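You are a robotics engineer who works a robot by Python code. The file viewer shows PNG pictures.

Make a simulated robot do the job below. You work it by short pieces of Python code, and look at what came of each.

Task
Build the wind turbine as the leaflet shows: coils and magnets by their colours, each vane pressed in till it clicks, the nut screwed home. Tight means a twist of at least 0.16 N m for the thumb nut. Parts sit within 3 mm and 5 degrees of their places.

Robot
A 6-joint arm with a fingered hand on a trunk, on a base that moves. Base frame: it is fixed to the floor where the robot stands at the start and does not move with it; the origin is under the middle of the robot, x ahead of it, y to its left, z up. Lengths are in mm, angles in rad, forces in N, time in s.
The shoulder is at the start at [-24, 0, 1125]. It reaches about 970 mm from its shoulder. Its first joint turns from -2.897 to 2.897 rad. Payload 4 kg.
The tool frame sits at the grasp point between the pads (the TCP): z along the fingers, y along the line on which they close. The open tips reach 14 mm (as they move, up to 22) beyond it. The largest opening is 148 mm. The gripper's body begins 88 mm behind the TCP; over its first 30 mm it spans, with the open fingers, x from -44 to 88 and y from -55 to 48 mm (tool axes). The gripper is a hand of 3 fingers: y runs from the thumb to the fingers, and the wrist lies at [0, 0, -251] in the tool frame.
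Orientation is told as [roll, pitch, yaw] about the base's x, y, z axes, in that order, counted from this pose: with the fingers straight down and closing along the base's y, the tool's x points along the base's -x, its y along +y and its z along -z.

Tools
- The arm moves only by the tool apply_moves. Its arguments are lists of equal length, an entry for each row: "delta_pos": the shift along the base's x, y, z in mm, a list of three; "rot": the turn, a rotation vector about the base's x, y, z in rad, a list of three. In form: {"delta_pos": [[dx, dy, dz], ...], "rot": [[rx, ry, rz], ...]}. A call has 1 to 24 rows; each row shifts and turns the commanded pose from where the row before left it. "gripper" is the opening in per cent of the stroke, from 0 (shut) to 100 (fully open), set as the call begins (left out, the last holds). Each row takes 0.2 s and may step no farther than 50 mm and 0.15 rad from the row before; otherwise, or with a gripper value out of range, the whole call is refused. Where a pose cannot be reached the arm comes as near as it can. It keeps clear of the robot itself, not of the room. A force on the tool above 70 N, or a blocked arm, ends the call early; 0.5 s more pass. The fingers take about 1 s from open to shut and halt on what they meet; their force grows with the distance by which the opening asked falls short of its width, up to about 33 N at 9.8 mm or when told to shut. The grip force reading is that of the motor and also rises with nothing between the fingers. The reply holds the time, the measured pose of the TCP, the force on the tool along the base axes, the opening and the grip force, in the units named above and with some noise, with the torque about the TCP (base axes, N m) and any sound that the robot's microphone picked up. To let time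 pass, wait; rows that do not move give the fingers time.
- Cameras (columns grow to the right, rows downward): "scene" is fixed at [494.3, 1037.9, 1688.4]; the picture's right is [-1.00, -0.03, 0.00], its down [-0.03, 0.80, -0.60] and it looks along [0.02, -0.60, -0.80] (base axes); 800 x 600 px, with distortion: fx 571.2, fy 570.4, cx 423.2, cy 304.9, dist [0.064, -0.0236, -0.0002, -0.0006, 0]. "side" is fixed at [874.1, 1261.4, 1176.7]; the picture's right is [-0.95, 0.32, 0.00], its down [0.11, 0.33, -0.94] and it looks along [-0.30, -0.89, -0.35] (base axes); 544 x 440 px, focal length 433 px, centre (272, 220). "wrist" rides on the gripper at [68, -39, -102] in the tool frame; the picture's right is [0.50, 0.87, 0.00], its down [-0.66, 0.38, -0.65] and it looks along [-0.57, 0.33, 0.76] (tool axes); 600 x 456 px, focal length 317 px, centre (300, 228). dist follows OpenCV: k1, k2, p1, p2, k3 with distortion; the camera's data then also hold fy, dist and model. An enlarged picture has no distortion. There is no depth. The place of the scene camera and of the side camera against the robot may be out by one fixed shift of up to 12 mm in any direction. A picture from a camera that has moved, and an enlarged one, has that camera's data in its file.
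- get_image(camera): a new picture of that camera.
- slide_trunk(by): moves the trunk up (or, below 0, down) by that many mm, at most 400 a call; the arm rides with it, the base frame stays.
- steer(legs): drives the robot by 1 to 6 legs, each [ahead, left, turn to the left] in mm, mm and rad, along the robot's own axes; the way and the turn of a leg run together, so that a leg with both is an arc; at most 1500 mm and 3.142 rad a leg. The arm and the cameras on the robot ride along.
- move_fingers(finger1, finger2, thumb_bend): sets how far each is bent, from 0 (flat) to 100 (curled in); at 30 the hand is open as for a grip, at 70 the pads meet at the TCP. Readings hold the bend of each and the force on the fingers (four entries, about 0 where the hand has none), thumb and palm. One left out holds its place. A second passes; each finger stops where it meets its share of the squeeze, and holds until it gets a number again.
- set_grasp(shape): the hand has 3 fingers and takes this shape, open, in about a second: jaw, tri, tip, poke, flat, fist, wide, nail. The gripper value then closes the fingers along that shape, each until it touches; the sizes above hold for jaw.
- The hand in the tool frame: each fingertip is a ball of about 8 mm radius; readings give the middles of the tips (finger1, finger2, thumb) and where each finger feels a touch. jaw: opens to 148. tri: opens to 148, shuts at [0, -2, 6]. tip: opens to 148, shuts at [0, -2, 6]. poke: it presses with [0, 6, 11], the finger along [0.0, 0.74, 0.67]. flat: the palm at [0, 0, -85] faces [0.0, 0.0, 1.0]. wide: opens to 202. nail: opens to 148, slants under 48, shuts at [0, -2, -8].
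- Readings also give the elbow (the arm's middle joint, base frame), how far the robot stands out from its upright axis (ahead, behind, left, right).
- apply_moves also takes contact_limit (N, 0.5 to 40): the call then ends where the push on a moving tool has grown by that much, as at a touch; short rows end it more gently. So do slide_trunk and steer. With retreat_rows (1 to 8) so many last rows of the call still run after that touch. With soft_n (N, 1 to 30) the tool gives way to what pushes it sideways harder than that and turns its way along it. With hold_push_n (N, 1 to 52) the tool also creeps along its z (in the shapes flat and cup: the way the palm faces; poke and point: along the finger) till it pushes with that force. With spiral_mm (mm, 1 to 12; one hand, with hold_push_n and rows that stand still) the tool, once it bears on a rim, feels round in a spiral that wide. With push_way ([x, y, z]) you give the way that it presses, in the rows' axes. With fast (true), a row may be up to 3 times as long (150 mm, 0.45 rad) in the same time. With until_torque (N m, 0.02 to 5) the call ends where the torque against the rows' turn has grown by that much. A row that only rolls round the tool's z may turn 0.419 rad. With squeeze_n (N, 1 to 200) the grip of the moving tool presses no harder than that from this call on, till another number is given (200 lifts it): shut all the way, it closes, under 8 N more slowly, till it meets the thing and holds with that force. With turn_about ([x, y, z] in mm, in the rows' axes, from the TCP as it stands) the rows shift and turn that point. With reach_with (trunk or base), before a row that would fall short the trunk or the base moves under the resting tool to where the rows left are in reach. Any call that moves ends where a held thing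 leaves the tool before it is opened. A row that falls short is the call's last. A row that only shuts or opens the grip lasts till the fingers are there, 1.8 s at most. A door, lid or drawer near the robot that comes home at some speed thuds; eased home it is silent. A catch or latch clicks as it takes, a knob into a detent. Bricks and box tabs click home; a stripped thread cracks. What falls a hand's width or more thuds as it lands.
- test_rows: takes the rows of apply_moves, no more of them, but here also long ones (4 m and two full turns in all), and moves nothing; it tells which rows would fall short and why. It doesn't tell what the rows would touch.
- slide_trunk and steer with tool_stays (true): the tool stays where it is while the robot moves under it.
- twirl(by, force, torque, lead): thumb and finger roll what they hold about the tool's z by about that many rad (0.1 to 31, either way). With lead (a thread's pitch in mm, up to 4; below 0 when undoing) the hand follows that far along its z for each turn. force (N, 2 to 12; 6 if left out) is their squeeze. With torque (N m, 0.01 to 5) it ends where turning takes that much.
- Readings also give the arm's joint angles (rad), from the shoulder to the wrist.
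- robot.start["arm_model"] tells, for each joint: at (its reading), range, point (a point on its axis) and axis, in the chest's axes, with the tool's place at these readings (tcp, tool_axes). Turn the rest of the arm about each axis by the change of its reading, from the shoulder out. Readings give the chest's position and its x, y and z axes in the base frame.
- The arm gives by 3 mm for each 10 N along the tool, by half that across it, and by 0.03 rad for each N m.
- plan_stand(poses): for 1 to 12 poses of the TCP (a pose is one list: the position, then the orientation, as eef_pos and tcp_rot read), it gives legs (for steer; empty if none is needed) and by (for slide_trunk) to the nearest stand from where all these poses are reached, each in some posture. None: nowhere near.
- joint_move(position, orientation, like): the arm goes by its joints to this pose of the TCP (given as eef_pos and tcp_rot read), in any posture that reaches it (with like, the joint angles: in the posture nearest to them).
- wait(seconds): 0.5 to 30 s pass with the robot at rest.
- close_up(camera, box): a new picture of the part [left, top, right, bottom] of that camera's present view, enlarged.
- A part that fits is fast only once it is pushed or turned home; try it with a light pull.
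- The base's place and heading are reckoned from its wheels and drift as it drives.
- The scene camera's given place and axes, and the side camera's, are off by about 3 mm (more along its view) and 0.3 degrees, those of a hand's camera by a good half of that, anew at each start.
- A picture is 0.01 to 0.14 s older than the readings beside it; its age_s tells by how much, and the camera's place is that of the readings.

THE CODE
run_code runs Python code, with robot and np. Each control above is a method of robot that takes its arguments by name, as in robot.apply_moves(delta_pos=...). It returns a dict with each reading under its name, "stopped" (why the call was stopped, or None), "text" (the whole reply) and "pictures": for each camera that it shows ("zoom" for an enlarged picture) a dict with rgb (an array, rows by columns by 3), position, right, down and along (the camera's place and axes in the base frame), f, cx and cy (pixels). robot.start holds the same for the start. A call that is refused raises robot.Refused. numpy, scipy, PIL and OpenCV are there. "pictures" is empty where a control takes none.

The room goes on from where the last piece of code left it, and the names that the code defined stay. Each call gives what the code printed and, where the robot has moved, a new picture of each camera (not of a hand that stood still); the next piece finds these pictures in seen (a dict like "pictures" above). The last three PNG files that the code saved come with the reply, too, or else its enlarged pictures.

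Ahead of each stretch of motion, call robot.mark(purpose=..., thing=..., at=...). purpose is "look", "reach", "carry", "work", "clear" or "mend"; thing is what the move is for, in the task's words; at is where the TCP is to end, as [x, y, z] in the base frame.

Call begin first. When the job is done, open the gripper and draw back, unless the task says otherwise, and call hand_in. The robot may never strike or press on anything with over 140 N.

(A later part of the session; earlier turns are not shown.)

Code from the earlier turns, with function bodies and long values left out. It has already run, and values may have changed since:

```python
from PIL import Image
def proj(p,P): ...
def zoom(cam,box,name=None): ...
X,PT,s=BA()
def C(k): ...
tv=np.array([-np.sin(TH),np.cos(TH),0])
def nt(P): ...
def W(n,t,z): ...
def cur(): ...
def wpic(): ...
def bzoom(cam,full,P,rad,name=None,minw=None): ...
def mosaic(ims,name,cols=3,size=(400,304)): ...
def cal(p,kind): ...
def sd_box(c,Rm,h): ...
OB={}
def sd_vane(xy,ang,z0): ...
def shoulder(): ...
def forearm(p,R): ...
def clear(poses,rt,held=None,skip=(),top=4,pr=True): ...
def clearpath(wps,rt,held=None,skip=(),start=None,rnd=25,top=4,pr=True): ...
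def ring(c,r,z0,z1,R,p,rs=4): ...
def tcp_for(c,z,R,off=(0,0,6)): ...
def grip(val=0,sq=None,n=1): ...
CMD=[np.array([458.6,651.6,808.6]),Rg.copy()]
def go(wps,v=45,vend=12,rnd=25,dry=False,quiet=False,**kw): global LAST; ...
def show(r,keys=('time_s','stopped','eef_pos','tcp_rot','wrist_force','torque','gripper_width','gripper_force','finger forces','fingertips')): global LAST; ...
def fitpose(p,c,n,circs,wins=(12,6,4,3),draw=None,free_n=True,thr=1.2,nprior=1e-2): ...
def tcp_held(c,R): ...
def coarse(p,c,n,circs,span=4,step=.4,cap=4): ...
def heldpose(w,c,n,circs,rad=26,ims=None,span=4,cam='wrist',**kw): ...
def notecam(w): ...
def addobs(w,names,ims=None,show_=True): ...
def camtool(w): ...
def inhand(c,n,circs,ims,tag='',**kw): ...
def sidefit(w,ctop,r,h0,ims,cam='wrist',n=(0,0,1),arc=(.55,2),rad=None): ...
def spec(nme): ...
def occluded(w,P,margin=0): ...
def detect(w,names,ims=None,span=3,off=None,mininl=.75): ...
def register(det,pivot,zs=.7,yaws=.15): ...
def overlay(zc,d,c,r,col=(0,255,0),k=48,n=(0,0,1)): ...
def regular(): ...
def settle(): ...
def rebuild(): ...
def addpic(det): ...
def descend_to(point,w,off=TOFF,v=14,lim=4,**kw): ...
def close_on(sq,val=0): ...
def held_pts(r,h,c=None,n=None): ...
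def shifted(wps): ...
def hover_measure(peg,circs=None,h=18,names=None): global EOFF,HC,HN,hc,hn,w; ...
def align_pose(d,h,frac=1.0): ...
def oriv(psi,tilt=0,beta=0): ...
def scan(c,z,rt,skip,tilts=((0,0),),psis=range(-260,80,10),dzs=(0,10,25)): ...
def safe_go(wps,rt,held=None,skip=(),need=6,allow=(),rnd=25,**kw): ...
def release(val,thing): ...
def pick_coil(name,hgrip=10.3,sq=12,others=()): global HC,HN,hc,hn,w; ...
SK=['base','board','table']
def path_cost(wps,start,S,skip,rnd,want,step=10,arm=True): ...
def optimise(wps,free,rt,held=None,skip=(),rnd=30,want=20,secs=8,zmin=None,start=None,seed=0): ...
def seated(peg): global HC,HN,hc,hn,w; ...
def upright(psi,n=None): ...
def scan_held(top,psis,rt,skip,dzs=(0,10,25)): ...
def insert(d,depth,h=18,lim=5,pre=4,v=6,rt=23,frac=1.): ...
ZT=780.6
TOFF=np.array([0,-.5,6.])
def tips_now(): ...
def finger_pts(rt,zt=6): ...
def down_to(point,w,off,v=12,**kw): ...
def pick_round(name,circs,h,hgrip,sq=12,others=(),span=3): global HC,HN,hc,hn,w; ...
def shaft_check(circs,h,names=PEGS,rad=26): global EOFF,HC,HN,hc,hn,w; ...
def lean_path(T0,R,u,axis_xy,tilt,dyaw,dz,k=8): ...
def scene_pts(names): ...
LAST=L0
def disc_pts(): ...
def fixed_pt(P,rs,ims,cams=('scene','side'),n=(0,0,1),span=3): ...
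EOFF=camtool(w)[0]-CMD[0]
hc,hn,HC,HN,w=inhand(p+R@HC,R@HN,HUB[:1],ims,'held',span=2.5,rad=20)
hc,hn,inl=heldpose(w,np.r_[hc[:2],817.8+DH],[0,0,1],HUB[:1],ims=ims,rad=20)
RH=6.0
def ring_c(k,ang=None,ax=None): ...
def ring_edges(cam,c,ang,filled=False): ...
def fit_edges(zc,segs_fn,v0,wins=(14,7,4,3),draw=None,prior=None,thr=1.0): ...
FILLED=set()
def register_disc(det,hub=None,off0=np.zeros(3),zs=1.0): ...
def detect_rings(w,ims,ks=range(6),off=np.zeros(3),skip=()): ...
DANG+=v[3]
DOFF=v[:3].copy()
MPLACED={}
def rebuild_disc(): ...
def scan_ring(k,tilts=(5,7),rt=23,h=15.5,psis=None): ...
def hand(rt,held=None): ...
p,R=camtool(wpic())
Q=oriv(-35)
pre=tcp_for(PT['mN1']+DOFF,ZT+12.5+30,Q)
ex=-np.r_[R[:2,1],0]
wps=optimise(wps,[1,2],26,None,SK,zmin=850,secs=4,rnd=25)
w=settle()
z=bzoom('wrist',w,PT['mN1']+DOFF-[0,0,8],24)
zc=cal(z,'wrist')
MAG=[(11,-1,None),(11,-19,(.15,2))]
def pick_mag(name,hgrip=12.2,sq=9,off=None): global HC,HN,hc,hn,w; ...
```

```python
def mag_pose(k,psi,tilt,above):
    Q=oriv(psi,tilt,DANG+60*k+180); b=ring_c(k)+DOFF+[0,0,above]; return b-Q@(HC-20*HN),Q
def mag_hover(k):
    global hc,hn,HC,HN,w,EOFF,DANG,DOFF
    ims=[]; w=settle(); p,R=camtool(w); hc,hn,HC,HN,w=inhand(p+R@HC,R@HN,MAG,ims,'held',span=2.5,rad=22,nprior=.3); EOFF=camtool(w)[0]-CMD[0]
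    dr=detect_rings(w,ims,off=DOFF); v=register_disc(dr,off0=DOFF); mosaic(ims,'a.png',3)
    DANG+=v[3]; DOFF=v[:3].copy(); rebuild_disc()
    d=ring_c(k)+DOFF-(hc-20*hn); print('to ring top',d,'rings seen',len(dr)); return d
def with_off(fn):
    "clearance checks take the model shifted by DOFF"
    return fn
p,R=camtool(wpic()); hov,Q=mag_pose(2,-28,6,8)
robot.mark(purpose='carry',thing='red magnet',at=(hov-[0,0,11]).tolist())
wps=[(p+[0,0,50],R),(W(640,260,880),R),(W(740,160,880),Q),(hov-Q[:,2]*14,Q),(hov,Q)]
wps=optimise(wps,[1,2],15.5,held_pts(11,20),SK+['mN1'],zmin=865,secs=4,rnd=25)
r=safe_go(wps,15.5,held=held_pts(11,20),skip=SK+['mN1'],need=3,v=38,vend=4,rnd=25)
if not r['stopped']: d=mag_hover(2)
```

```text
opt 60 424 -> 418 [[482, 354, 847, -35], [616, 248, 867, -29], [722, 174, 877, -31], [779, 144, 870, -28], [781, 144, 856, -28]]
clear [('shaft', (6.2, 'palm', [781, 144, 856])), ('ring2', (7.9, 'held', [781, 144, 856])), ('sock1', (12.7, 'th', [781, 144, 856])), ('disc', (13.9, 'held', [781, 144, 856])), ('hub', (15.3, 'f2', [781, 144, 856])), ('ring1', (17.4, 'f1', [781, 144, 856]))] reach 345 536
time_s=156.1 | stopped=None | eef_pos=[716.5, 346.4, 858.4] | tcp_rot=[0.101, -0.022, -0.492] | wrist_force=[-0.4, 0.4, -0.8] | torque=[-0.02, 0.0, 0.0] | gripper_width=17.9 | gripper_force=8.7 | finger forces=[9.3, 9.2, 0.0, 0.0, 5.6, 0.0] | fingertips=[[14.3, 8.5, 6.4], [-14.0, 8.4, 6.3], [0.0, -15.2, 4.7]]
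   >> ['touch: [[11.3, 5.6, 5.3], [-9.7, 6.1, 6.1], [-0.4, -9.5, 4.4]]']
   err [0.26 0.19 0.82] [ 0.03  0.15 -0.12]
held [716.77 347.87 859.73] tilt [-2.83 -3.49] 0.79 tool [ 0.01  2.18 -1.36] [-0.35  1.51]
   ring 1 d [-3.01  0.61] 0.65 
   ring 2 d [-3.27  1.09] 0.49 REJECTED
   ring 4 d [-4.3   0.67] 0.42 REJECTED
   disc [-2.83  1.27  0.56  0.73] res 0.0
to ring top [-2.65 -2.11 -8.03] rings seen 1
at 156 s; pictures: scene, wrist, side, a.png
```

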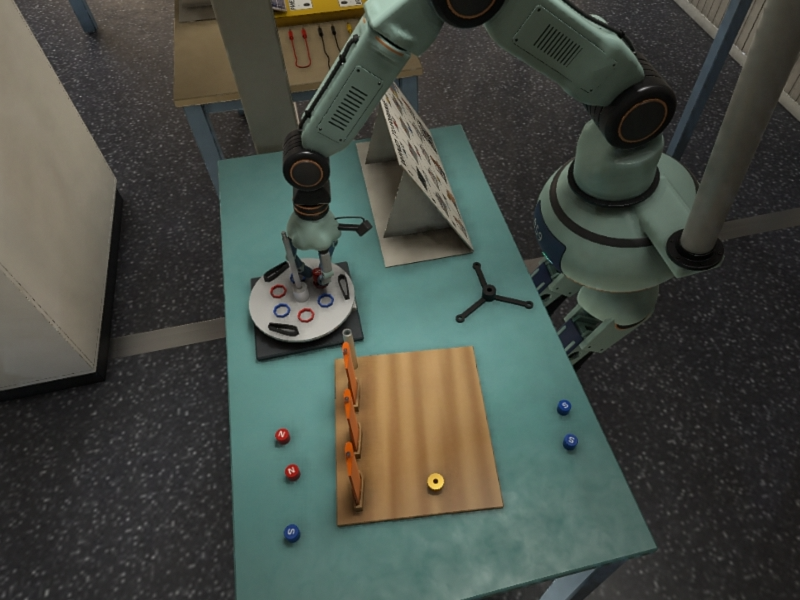

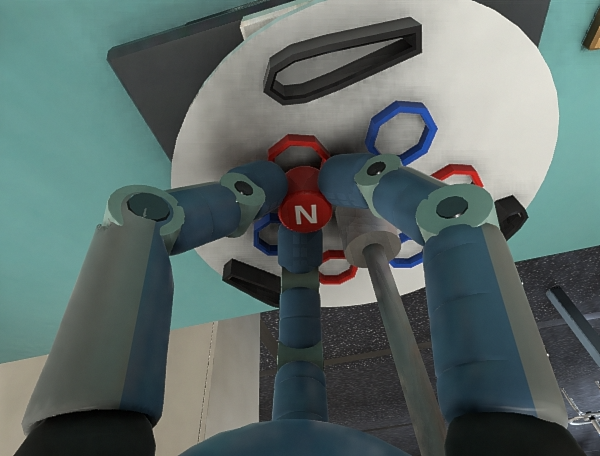

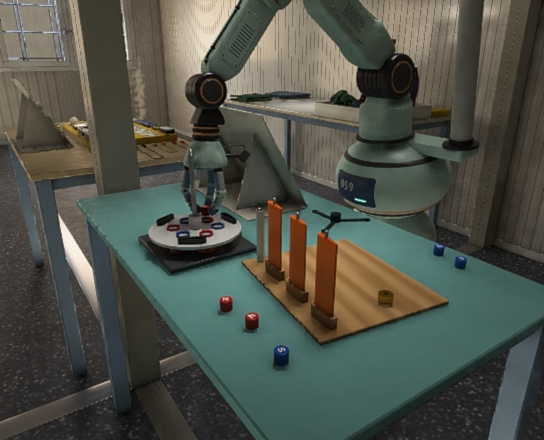

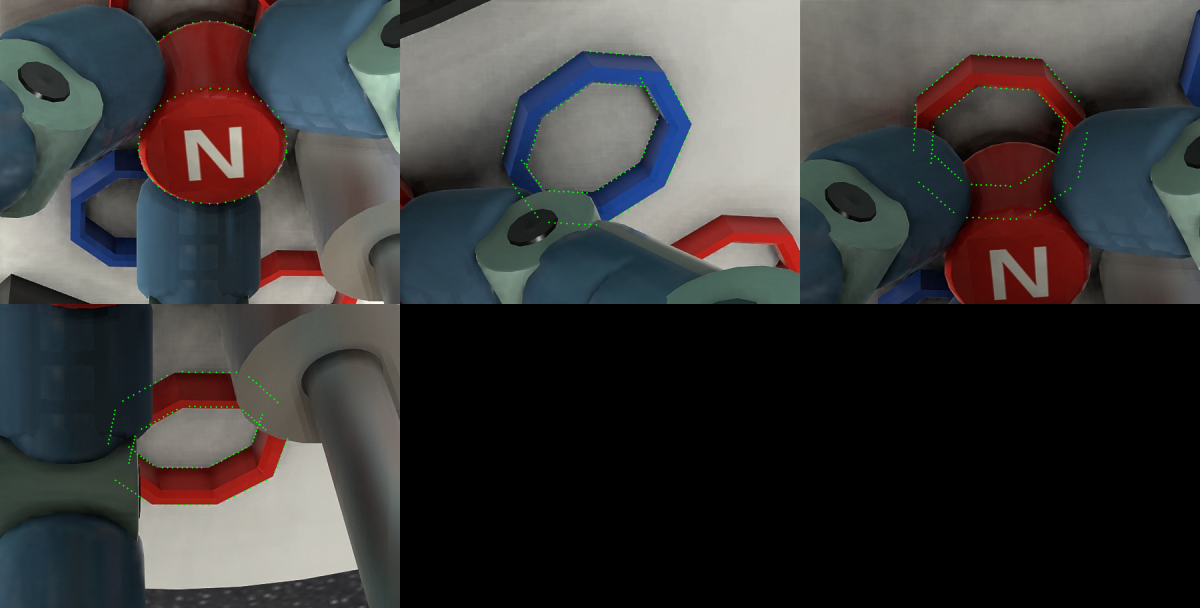

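```python
def detect_rings(w,ims,ks=range(6),off=np.zeros(3),skip=(),mininl=.36):
    out={}
    for k in ks:
        c=ring_c(k)+off
        if k in skip or occluded(w,c,-3): continue
        z=bzoom('wrist',w,c,26); zc=cal(z,'wrist'); d_=np.clip(z['rgb']*1.3,0,255).astype(np.uint8); segs=ring_edges(zc['position'],c,DANG,k in FILLED)
        v,inl=fit_edges(zc,lambda x:[S_+[x[0],x[1],0] for S_ in segs],[0,0],wins=(24,12,6,3),draw=d_); ims.append(d_)
        ok=inl>mininl; print('   ring',k,'d',v+off[:2],round(inl,2),'' if ok else 'REJECTED')
        if ok: out[k]=(z,*proj(zc,c+[v[0],v[1],0])[0])
    return out
DANG-=0.73
d=mag_hover(2)
z=bzoom('wrist',w,hc-8*hn,18); zc=cal(z,'wrist'); d_=np.clip(z['rgb']*1.6,0,255).astype(np.uint8); overlay(zc,d_,hc-hn,11,n=hn); overlay(zc,d_,hc-19*hn,11,n=hn,col=(255,255,0)); Image.fromarray(d_).save('b.png')
```

```text
held [716.56 347.83 859.75] tilt [-3.64 -3.51] 0.76 tool [ 0.19  2.05 -1.4 ] [0.35 1.11]
   ring 1 d [-2.96  0.66] 0.65 
   ring 2 d [-3.2   1.09] 0.51 
   ring 3 d [-3.99  1.35] 0.51 
   ring 4 d [-4.18  0.73] 0.44 
   ring 5 d [-3.88  0.46] 0.4 
   disc [-2.27  1.29 -0.84 -0.03] res 0.15
to ring top [-2.65 -1.64 -9.47] rings seen 5
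at 156 s; pictures: a.png, b.png
```

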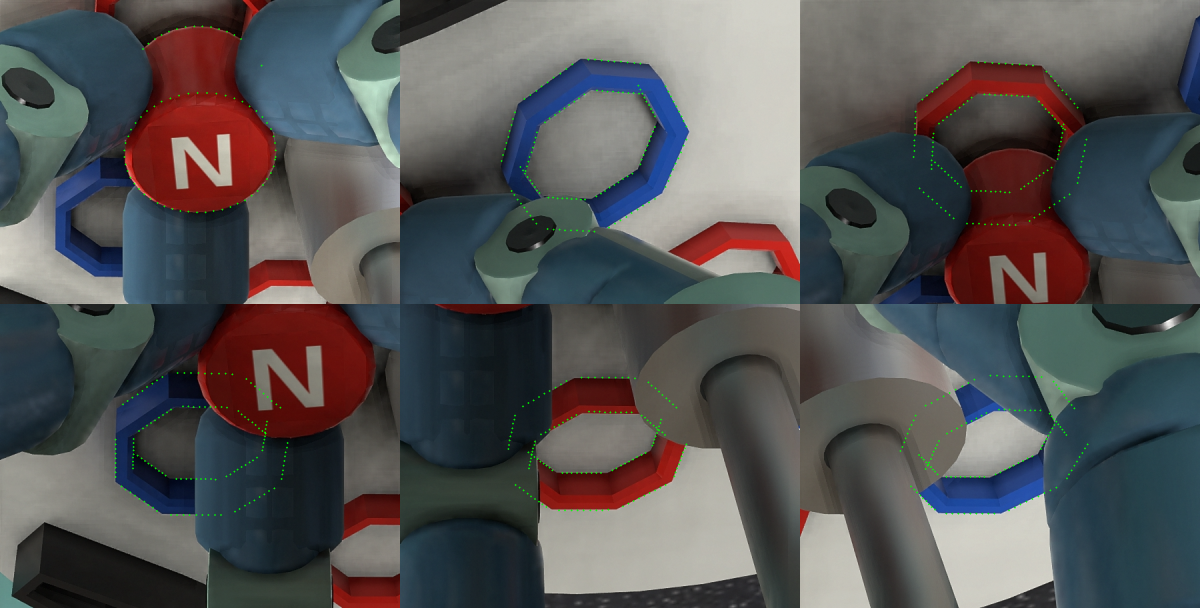

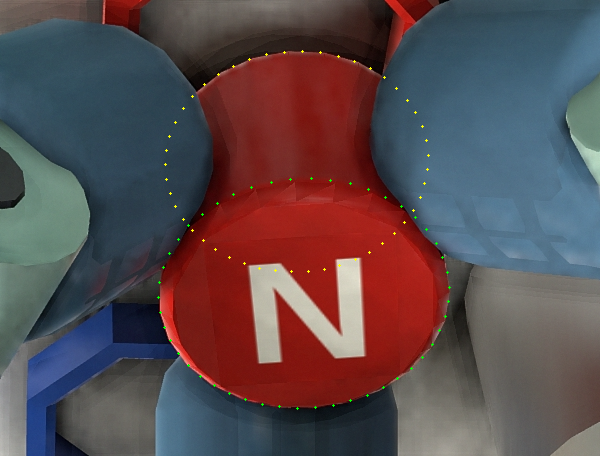

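```python
def mag_insert(k,d,depth=5.2,lim=3):
    global hc,hn,HC,HN,w
    q=CMD[0]+d; Q=CMD[1]
    r=go([(q+[0,0,3.5],Q),(q-[0,0,depth],Q)],v=4,vend=2.5,rnd=0,contact_limit=lim)
    ims=[]; w=wpic(); p,R=camtool(w); hc,hn,HC,HN,w=inhand(p+R@HC,R@HN,MAG,ims,'down',span=2.5,rad=22,nprior=.3)
    dr=detect_rings(w,ims,off=DOFF); v=register_disc(dr,off0=DOFF); mosaic(ims,'a.png',3)
    e=(hc-20*hn)-(ring_c(k,DANG+v[3])+v[:3]); print('magnet bottom - ring top',e); return e
e=mag_insert(2,d)
```

```text
time_s=157.2 | stopped=None | eef_pos=[713.7, 344.4, 844.1] | tcp_rot=[0.101, -0.022, -0.492] | wrist_force=[-0.1, 0.3, 0.8] | torque=[0.04, 0.02, -0.04] | gripper_width=17.7 | gripper_force=8.7 | finger forces=[10.2, 9.2, 0.1, 0.0, 5.2, 0.1] | fingertips=[[14.6, 8.4, 6.6], [-14.4, 9.0, 5.9], [-0.1, -14.0, 5.4]]
   >> ['touch: [[10.6, 6.9, 6.1], [-9.3, 7.4, 6.2], [0.0, -9.0, 5.1]]']
   err [ 0.11 -0.17  1.19] [ 0.03  0.15 -0.12]
down [716.14 346.81 843.84] tilt [-4.2  -2.66] 0.69 tool [-0.98  3.24  0.2 ] [1.28 1.55]
   ring 1 d [-1.99  1.75] 0.57 
   ring 2 d [-1.99  1.98] 0.24 REJECTED
   ring 3 d [-2.38  2.21] 0.47 
   ring 4 d [-2.49  2.14] 0.57 
   ring 5 d [-2.36  1.98] 0.24 REJECTED
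   disc [-1.59  2.22 -1.49  0.14] res 0.08
magnet bottom - ring top [ 1.65 -0.53 -5.8 ]
at 157 s; pictures: scene, wrist, side, a.png
```

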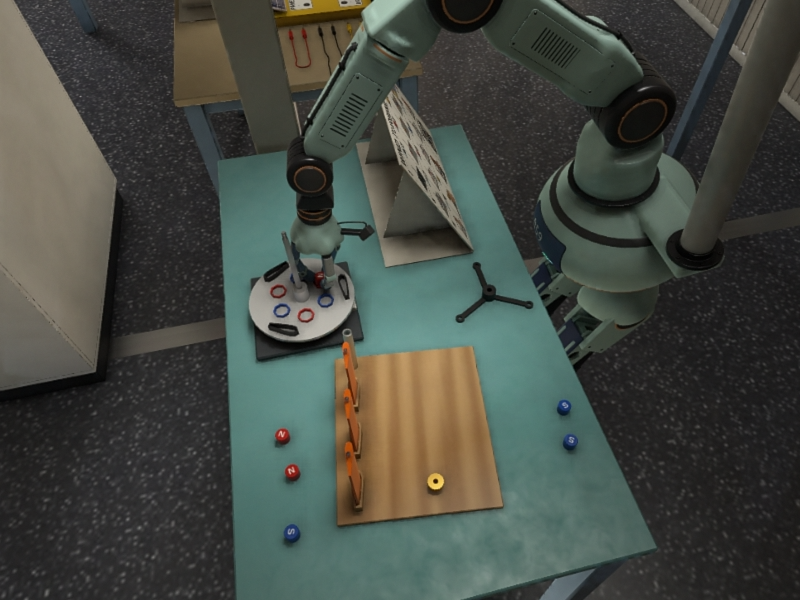

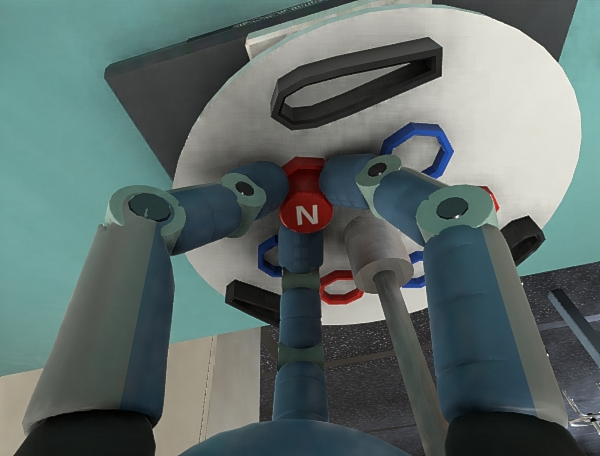

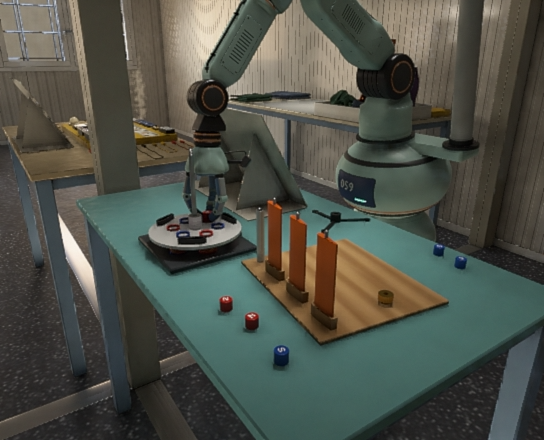

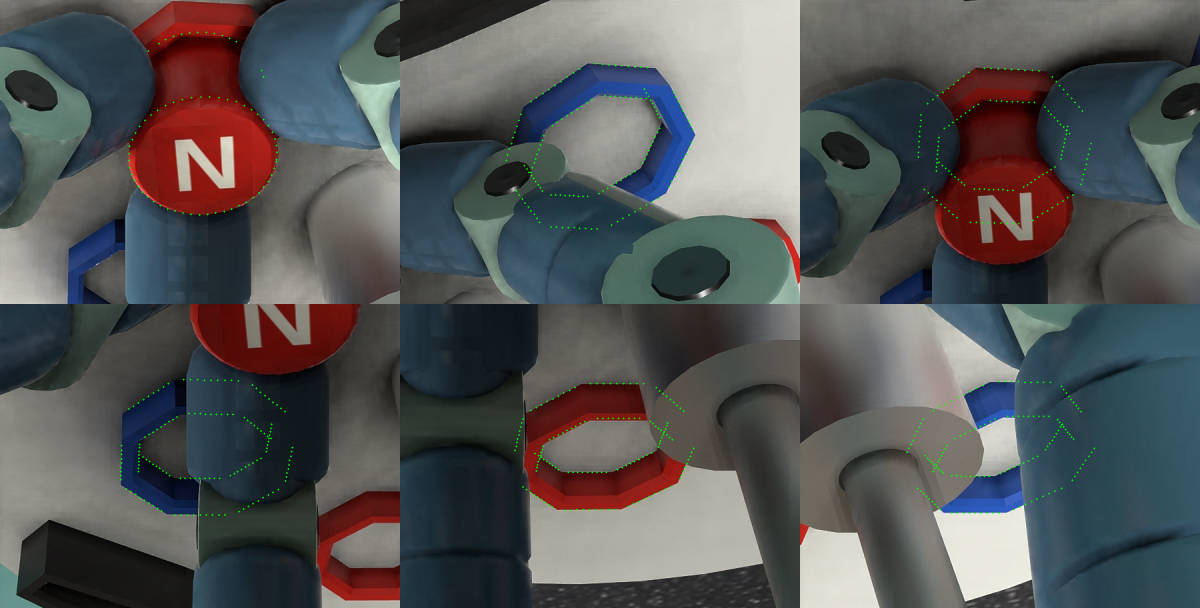

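```python
def mag_release(k,name,thing,val=21):
    global w,DANG,DOFF
    release(val,thing); FILLED.add(k); MPLACED[name]=k
    w=settle(); ims=[]
    dr=detect_rings(w,ims,off=DOFF); v=register_disc(dr,off0=DOFF); DANG+=v[3]; DOFF=v[:3].copy(); rebuild_disc()
    top=ring_c(k)+DOFF+[0,0,20-RH]
    c_,n_,inl=heldpose(w,top,[0,0,1],[MAG[0],(10,0,(0,2))],ims=ims,rad=22,span=2,nprior=.05); print('seated?',c_-top,'tilt',n_[:2]*57.3,inl)
    mosaic(ims[::-1],'a.png',3)
mag_release(2,'mN1','red magnet')
zoom('scene',[285,245,365,310],'b.png');
```

```text
time_s=158.2 | stopped=None | wrist_force=[0.1, 0.6, -0.6] | gripper_width=33.4 | finger forces=[0.0, 0.0, 0.1, 0.1, 0.2, 0.0]
   >> ['mean force: [-0.11, -0.07, 0.24]']
   ring 1 d [-1.91  1.6 ] 0.51 
   ring 2 d [-1.71  1.8 ] 0.89 
   ring 3 d [-1.97  2.23] 0.46 
   ring 4 d [-2.23  2.34] 0.6 
   ring 5 d [-2.26  2.1 ] 0.49 
   disc [-1.63  2.13 -1.23  0.39] res 0.11
seated? [ 0.73 -0.53 -1.28] tilt [-0.83  0.54] 0.7
at 158 s; pictures: scene, wrist, side, a.png, b.png
```

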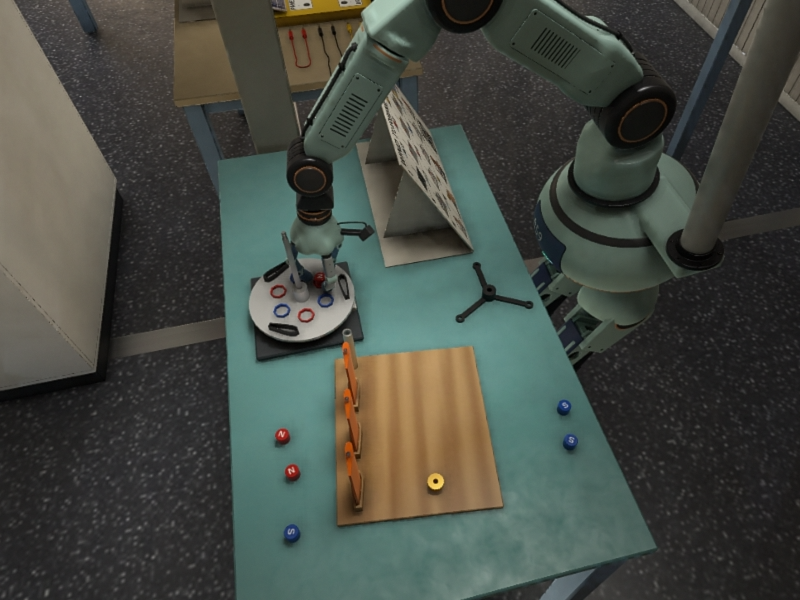

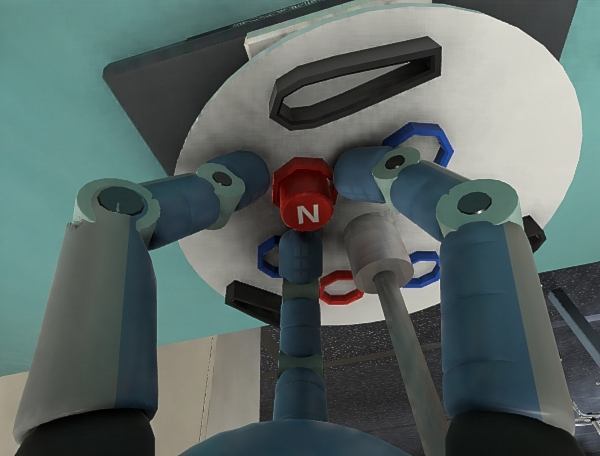

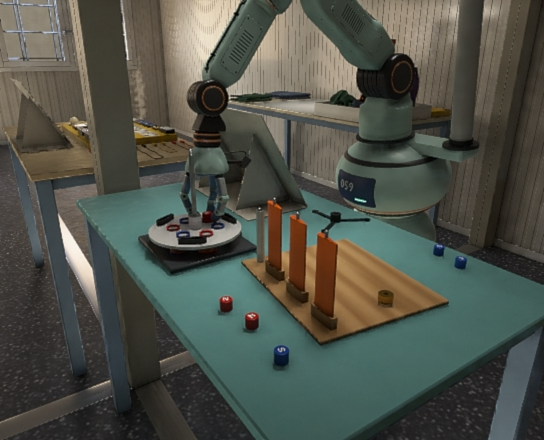

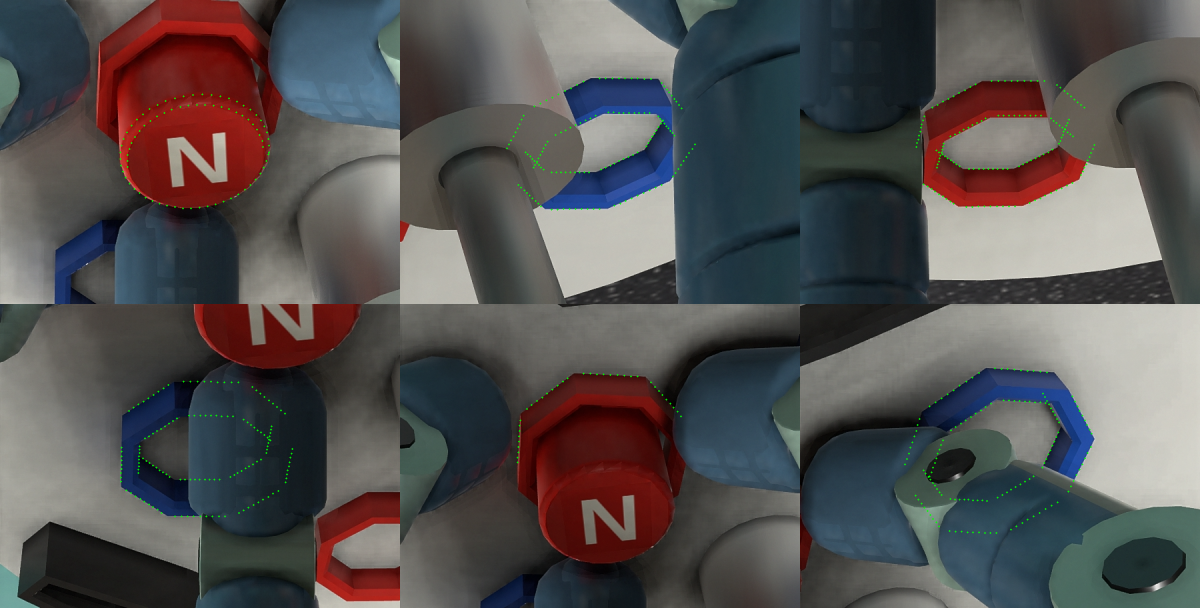

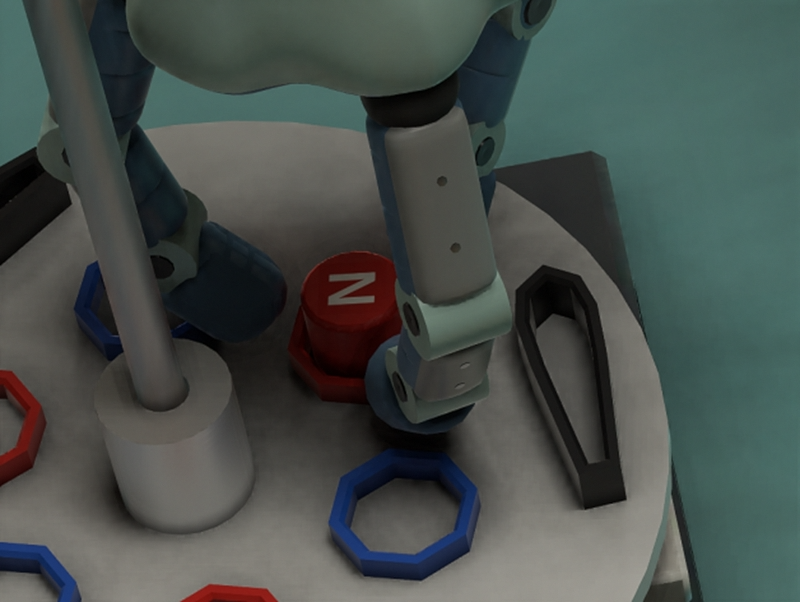

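```python
import inspect
print(cur(), DOFF, DANG)
print(PT.keys()); print(OB.keys()); print(SK)
```

```text
(array([714.1, 344.5, 843.8]), array([[-0.88,  0.47,  0.07],
       [ 0.47,  0.88,  0.08],
       [-0.02,  0.1 , -0.99]])) [-1.63  2.13 -1.23] 108.79714494034029
dict_keys(['bc1', 'bc2', 'blu1', 'blu2', 'brg', 'hub', 'mN1', 'mN2', 'mN3', 'mS1', 'mS2', 'nut', 'pBL', 'pBR', 'pFL', 'pFR', 'pL', 'pR', 'red1', 'red2', 'shaft', 'sp', 'sp1', 'sp2', 'sp3', 'tb', 'tr', 'tube', 'ty', 'v1', 'v2', 'v3', 'yel1', 'yel2', 'mS3', 'red1f', 'axis', 'brg2', 'brg0'])
dict_keys(['table', 'board', 'base', 'shaft', 'mN1', 'mN2', 'mN3', 'mS1', 'mS2', 'mS3', 'nut', 'tube', 'v1', 'v1h', 'v2', 'v2h', 'v3', 'v3h', 'sp', 'leaf', 'leafback', 'post', 'disc', 'hub', 'ring0', 'ring1', 'ring2', 'ring3', 'ring4', 'ring5', 'sock0', 'sock1', 'sock2'])
['base', 'board', 'table']
at 158 s; pictures: none, as the robot has not moved
```

```python
from PIL import Image
s=robot.get_image(camera='scene')['pictures']['scene']; Image.fromarray(s['rgb']).save('s.png')
s=robot.get_image(camera='side')['pictures']['side']; Image.fromarray(s['rgb']).save('d.png')
s=robot.get_image(camera='wrist')['pictures']['wrist']; Image.fromarray(s['rgb']).save('w.png')
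print(LAST['text'])
```

```text
time_s: 158.2
eef_pos: [714.1, 344.5, 843.8]
tcp_rot: [0.101, -0.022, -0.492]
wrist_force: [0.1, 0.6, -0.6]
mean force: [-0.11, -0.07, 0.24]
torque: [0.01, 0.0, 0.0]
gripper_width: 33.4
gripper_force: 0.1
shape: jaw
bend: [61.0, 62.0, 61.0]
finger forces: [0.0, 0.0, 0.1, 0.1, 0.2, 0.0]
fingertips: [[21.4, 11.8, 5.6], [-19.1, 11.9, 5.5], [0.4, -22.4, 5.1]]
joint angles: [0.016, 0.696, 0.0, 1.684, 0.117, 0.545, -0.913]
elbow: [470.3, 266.5, 1347.7]
joints allow a turn about the tool's z of: [3.84, -2.094]
trunk travel left (down, up): [-275.0, 42.0]
robot x, y, heading: [203.3, 194.3, 0.279]
stands out: [595.0, 278.0, 335.0, 260.0]
chest position: [152.3, 176.3, 1129.2]
chest axes: [[0.9523, 0.275, -0.1322], [-0.2774, 0.9607, 0.0], [0.1271, 0.0367, 0.9912]]
at 158 s; pictures: s.png, d.png, w.png
```

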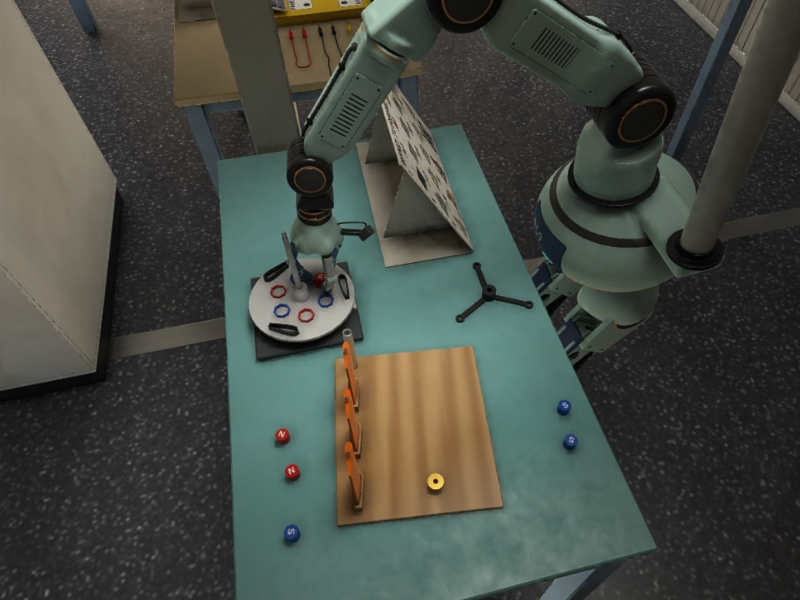

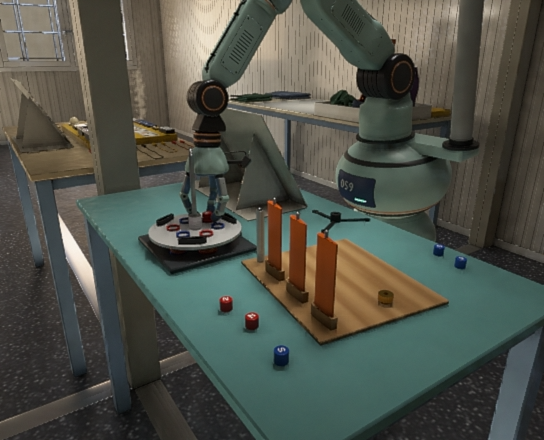

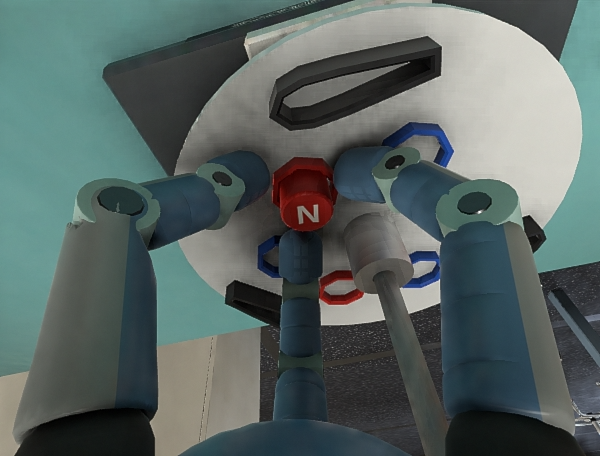

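```python
p,R=camtool(wpic()); print(nt(p))
Qm=oriv(-150)
wps=[(p-R[:,2]*30,R),(W(740,150,890),oriv(-45)),(W(745,225,925),oriv(-85)),(W(820,262,900),oriv(-125)),(W(886,252,870),Qm)]
clearpath(wps,23,skip=SK,start=(p,R),rnd=30,top=6)
wps=optimise(wps,[1,2,3],23,skip=SK+['mN1','ring2'],secs=12,zmin=865)
clearpath(wps,23,skip=SK,start=(p,R),rnd=30,top=8)
print(go(wps,dry=True))
clear([(W(886,t,870),Qm) for t in range(252,432,10)],23,skip=SK,top=5)
for m in ['mN2','mN3','mS3']:
    for psi in (-150,-120,-90): 
        print(m,psi,end=' '); clear([(tcp_for(PT[m],ZT+12.5+dz,oriv(psi)),oriv(psi)) for dz in (0,30,60)],24,skip=SK+[m],top=2)
```

```text
[779.86 143.25 843.35]
clear [('mN1', (-0.2, 'f2', [779, 143, 849])), ('ring2', (0.6, 'f2', [780, 143, 843])), ('disc', (1.3, 'th', [780, 143, 843])), ('ring1', (5.2, 'f1', [780, 143, 843])), ('sock1', (6.9, 'th', [780, 143, 843])), ('ring3', (7.4, 'f2', [780, 143, 843]))] reach 518 674
opt 135 648 -> 632 [[777, 141, 873, -28], [733, 149, 887, -40], [758, 212, 911, -88], [804, 257, 890, -131], [886, 252, 870, -150]]
clear [('mN1', (-0.3, 'f2', [779, 143, 849])), ('ring2', (0.6, 'f2', [780, 143, 843])), ('disc', (1.3, 'th', [780, 143, 843])), ('ring1', (5.2, 'f1', [780, 143, 843])), ('sock1', (6.9, 'th', [780, 143, 843])), ('ring3', (7.4, 'f2', [780, 143, 843])), ('shaft', (7.5, 'palm', [780, 143, 843])), ('hub', (13.7, 'f2', [780, 143, 843]))] reach 512 674
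20 rows: every row is in reach
True
clear [('sock0', (17.3, 'f2', [886, 252, 870])), ('disc', (30.3, 'f2', [886, 272, 870])), ('ring5', (32.6, 'f2', [886, 252, 870])), ('shaft', (34.0, 'f2', [886, 252, 870])), ('ring0', (40.9, 'f2', [886, 252, 870]))] reach 674 724
mN2 -150 clear [('mN3', (14.7, 'th', [888, 433, 799])), ('v2', (67.6, 'palm', [888, 433, 829]))] reach 731 735
mN2 -120 clear [('mN3', (24.7, 'th', [888, 433, 799])), ('v2', (62.3, 'th', [888, 433, 859]))] reach 731 735
mN2 -90 clear [('mN3', (34.4, 'f1', [888, 433, 799])), ('v2', (51.5, 'th', [888, 433, 859]))] reach 731 735
mN3 -150 clear [('mN2', (34.4, 'f2', [878, 499, 799])), ('mS3', (41.2, 'th', [878, 499, 799]))] reach 751 755
mN3 -120 clear [('mN2', (19.5, 'f2', [878, 499, 799])), ('v3', (43.5, 'th', [878, 499, 799]))] reach 751 755
mN3 -90 clear [('mN2', (14.7, 'f2', [878, 499, 799])), ('v3', (33.8, 'th', [878, 499, 799]))] reach 751 755
mS3 -150 clear [('v3', (49.5, 'palm', [887, 593, 799])), ('mN3', (50.9, 'f2', [887, 593, 799]))] reach 809 812
mS3 -120 clear [('mN3', (38.2, 'f2', [887, 593, 799])), ('v3', (49.5, 'palm', [887, 593, 799]))] reach 809 812
mS3 -90 clear [('mN3', (41.2, 'f2', [887, 593, 799])), ('v3', (41.4, 'th', [887, 593, 799]))] reach 809 812
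at 158 s; pictures: scene, wrist, side
```

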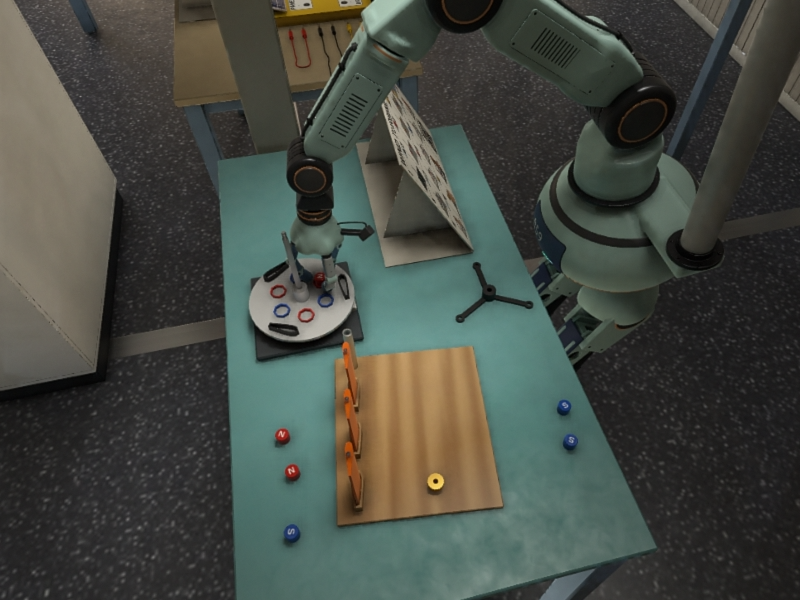

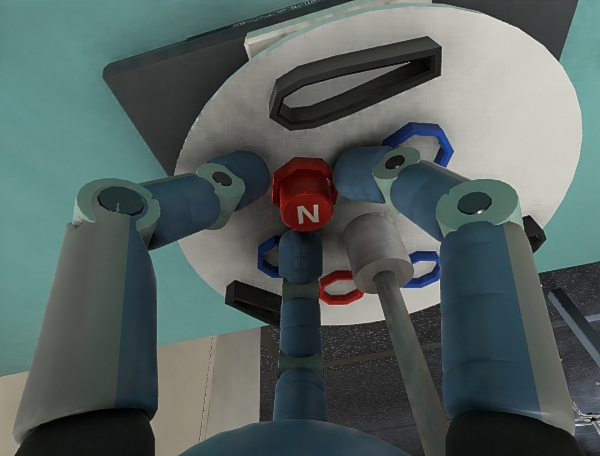

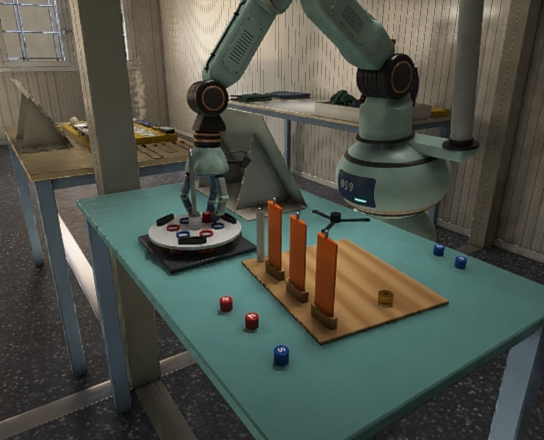

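```python
robot.mark(purpose='clear',thing='red magnet',at=wps[-1][0].tolist())
r=safe_go(wps,23,skip=SK,need=5,allow=('mN1','ring2','disc','ring1'),rnd=30,v=45,vend=15)
assert not r['stopped']
h=LAST['robot x, y, heading'][2]; d=180*tv
leg=[float(d[0]*np.cos(h)+d[1]*np.sin(h))-1.0,float(-d[0]*np.sin(h)+d[1]*np.cos(h)),0.0]; print(leg)
robot.mark(purpose='reach',thing='red magnet',at=(cur()[0]+d).tolist())
r=robot.steer(legs=[leg]); LAST=r; show(r); CMD[:]=cur(); print(r['robot x, y, heading'], nt(cur()[0]))
```

```text
clear [('mN1', (-0.3, 'f2', [779, 143, 849])), ('ring2', (0.6, 'f2', [780, 143, 843])), ('disc', (1.3, 'th', [780, 143, 843])), ('ring1', (5.2, 'f1', [780, 143, 843])), ('sock1', (6.9, 'th', [780, 143, 843])), ('ring3', (7.4, 'f2', [780, 143, 843]))] reach 512 674
time_s=162.7 | stopped=None | eef_pos=[788.0, 479.4, 872.3] | tcp_rot=[0.0, -0.001, -2.623] | wrist_force=[-0.1, 1.1, -0.4] | torque=[0.01, 0.0, 0.03] | gripper_width=33.3 | gripper_force=0.0 | finger forces=[0.0, 0.0, 0.0, 0.0, 0.1, 0.0] | fingertips=[[21.4, 11.8, 5.6], [-21.7, 11.6, 5.0], [0.4, -22.4, 5.1]]
   err [0.85 1.86 2.74] [-0.03  0.05 -0.29]
[0.9965118278107283, 179.98892727198916, 0.0]
time_s=165.0 | stopped=None | eef_pos=[740.1, 651.5, 871.5] | tcp_rot=[-0.001, -0.001, -2.623] | wrist_force=[0.0, -0.8, -1.1] | torque=[0.01, -0.01, -0.04] | gripper_width=33.3 | gripper_force=0.0 | finger forces=[0.0, 0.0, 0.0, 0.0, 0.1, 0.0] | fingertips=[[21.4, 11.8, 5.6], [-21.7, 11.6, 5.0], [0.4, -22.4, 5.1]]
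[153.3, 363.6, 0.281] [886.16 432.34 871.5 ]
at 165 s; pictures: scene, wrist, side
```

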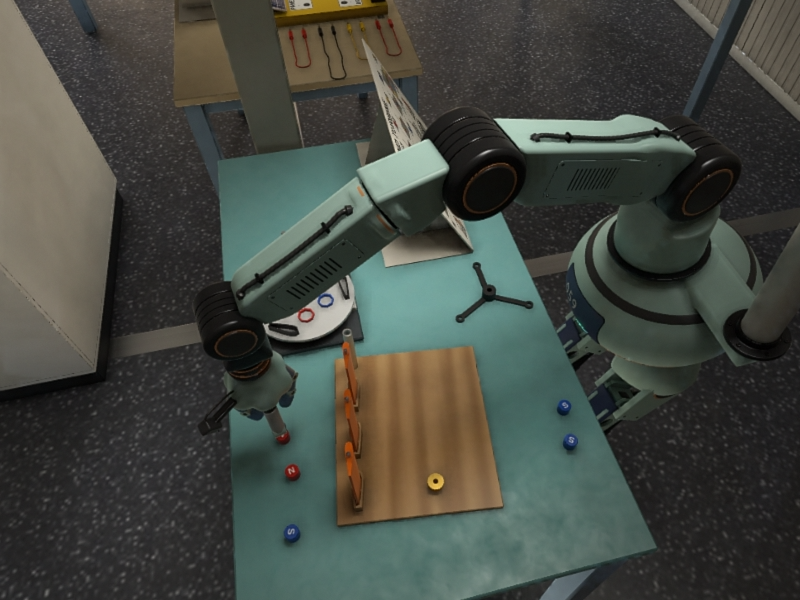

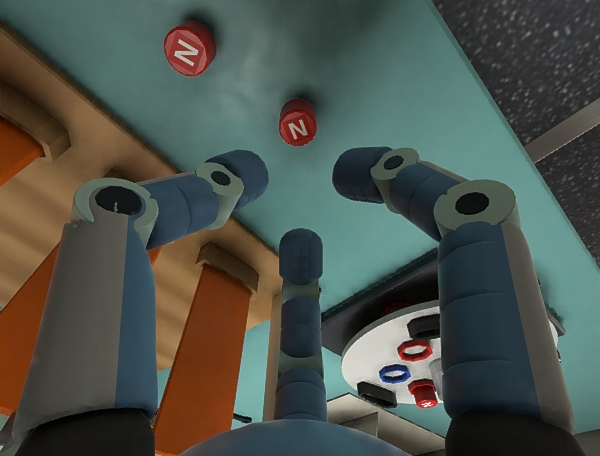

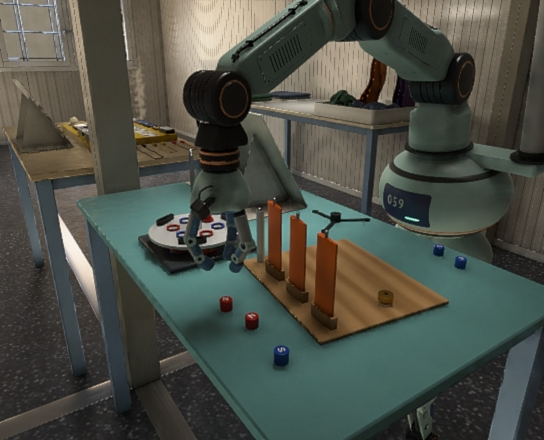

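```python
w=settle(); notecam(w); ims=[]; M={}
print(MAG,TOFF)
for m in ['mN2','mN3']:
    c,n,inl=heldpose(w,PT[m],[0,0,1],MAG,ims=ims,free_n=False,span=6,rad=24); M[m]=c; print(m,PT[m],c,c-PT[m],inl)
mosaic(ims,'a.png',3)
print(camtool(w)[0], CMD[0])
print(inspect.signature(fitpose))
for k in (0,4,5,1,3): print(k,scan_ring(k,tilts=(6,))[:6])
```

```text
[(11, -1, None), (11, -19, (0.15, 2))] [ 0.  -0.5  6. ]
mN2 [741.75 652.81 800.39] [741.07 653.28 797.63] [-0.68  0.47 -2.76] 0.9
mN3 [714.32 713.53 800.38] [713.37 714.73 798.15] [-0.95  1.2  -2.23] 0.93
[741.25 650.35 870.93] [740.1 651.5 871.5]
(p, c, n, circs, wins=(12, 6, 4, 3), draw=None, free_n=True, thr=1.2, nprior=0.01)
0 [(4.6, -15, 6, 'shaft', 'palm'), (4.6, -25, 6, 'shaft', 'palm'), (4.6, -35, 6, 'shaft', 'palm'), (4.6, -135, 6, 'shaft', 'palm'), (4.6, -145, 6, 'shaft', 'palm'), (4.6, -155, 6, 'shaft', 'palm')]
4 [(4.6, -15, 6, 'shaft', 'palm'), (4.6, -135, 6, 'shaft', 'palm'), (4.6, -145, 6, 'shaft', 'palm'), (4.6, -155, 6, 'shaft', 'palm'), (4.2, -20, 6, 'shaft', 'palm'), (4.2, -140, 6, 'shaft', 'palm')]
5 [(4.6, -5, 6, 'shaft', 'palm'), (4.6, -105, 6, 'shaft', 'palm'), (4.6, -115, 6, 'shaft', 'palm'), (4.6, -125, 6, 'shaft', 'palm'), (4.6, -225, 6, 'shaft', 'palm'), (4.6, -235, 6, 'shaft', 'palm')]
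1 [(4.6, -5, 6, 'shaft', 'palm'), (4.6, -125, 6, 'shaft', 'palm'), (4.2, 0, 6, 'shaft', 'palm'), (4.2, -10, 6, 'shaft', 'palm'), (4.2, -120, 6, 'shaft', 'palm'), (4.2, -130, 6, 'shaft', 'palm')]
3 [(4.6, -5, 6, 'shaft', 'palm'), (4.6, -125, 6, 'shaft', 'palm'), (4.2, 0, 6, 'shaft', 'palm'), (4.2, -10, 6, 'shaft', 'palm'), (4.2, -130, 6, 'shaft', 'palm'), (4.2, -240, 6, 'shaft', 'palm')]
at 165 s; pictures: a.png
```

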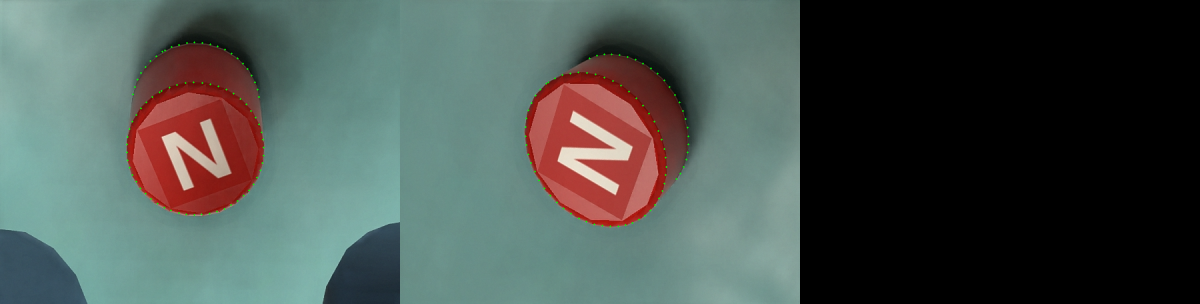

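```python
DOFF=np.array([-0.3,1.0,-1.2])
m='mN2'; Q=oriv(-150)
tg=tcp_for(PT[m]+DOFF,ZT+12.5+28,Q)
robot.mark(purpose='reach',thing='red magnet',at=(tg-[0,0,28]).tolist())
r=safe_go([(tg,Q)],25,skip=SK+[m],need=4,v=20,vend=8,gripper=23)
pick_mag(m,12.2,9)
```

```text
clear [('mN3', (27.7, 'th', [888, 434, 827])), ('v2', (67.3, 'palm', [888, 433, 841])), ('v1', (69.6, 'f2', [887, 431, 871])), ('v1h', (86.2, 'f2', [888, 434, 827])), ('v2h', (88.2, 'f2', [888, 434, 827])), ('v3', (88.5, 'th', [888, 434, 827]))] reach 678 681
time_s=166.2 | stopped=None | eef_pos=[739.7, 653.3, 826.6] | tcp_rot=[-0.001, -0.001, -2.623] | wrist_force=[0.3, 0.6, 0.6] | torque=[0.03, -0.01, 0.0] | gripper_width=36.0 | gripper_force=0.1 | finger forces=[0.0, 0.1, 0.0, 0.0, 0.0, 0.0] | fingertips=[[21.5, 12.6, 6.3], [-21.7, 11.6, 5.0], [-0.8, -24.3, 4.9]]
   err [-0.6  -1.66 -1.07] [ 0.02  0.08 -0.29]
mN2 [740.07 651.87 799.29] [-1.68 -0.94 -1.1 ] 0.85
time_s=167.1 | stopped=None | eef_pos=[741.1, 654.8, 798.6] | tcp_rot=[-0.001, -0.001, -2.623] | wrist_force=[-0.8, -0.2, -0.3] | torque=[0.0, 0.04, -0.03] | gripper_width=36.0 | gripper_force=0.0 | finger forces=[0.1, 0.0, 0.1, 0.0, 0.0, 0.1] | fingertips=[[21.5, 12.6, 6.3], [-21.7, 11.6, 5.0], [-0.8, -24.3, 4.9]]
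   err [1.35 0.95 0.77] [ 0.02  0.08 -0.29]
time_s=168.4 | stopped=None | eef_pos=[741.0, 654.7, 798.6] | tcp_rot=[-0.001, -0.001, -2.623] | wrist_force=[-0.2, 0.0, 0.8] | torque=[-0.01, 0.01, -0.03] | gripper_width=20.2 | gripper_force=6.4 | finger forces=[5.2, 5.1, 0.0, 0.1, 4.4, 0.1] | fingertips=[[14.1, 6.7, 5.6], [-15.3, 7.6, 4.8], [0.0, -17.2, 5.4]]
   >> ['mean force: [-0.13, 0.01, 0.05]', 'touch: [[8.3, 4.4, 6.1], [-10.1, 3.7, 4.4], [-0.8, -11.8, 5.1]]']
gripped [740.13 654.49 799.76] tilt [-0.24  0.69] 0.87 tool [-1.08 -0.51 -1.57] [ 0.09 -0.74]
at 168 s; pictures: scene, wrist, side, a.png
```

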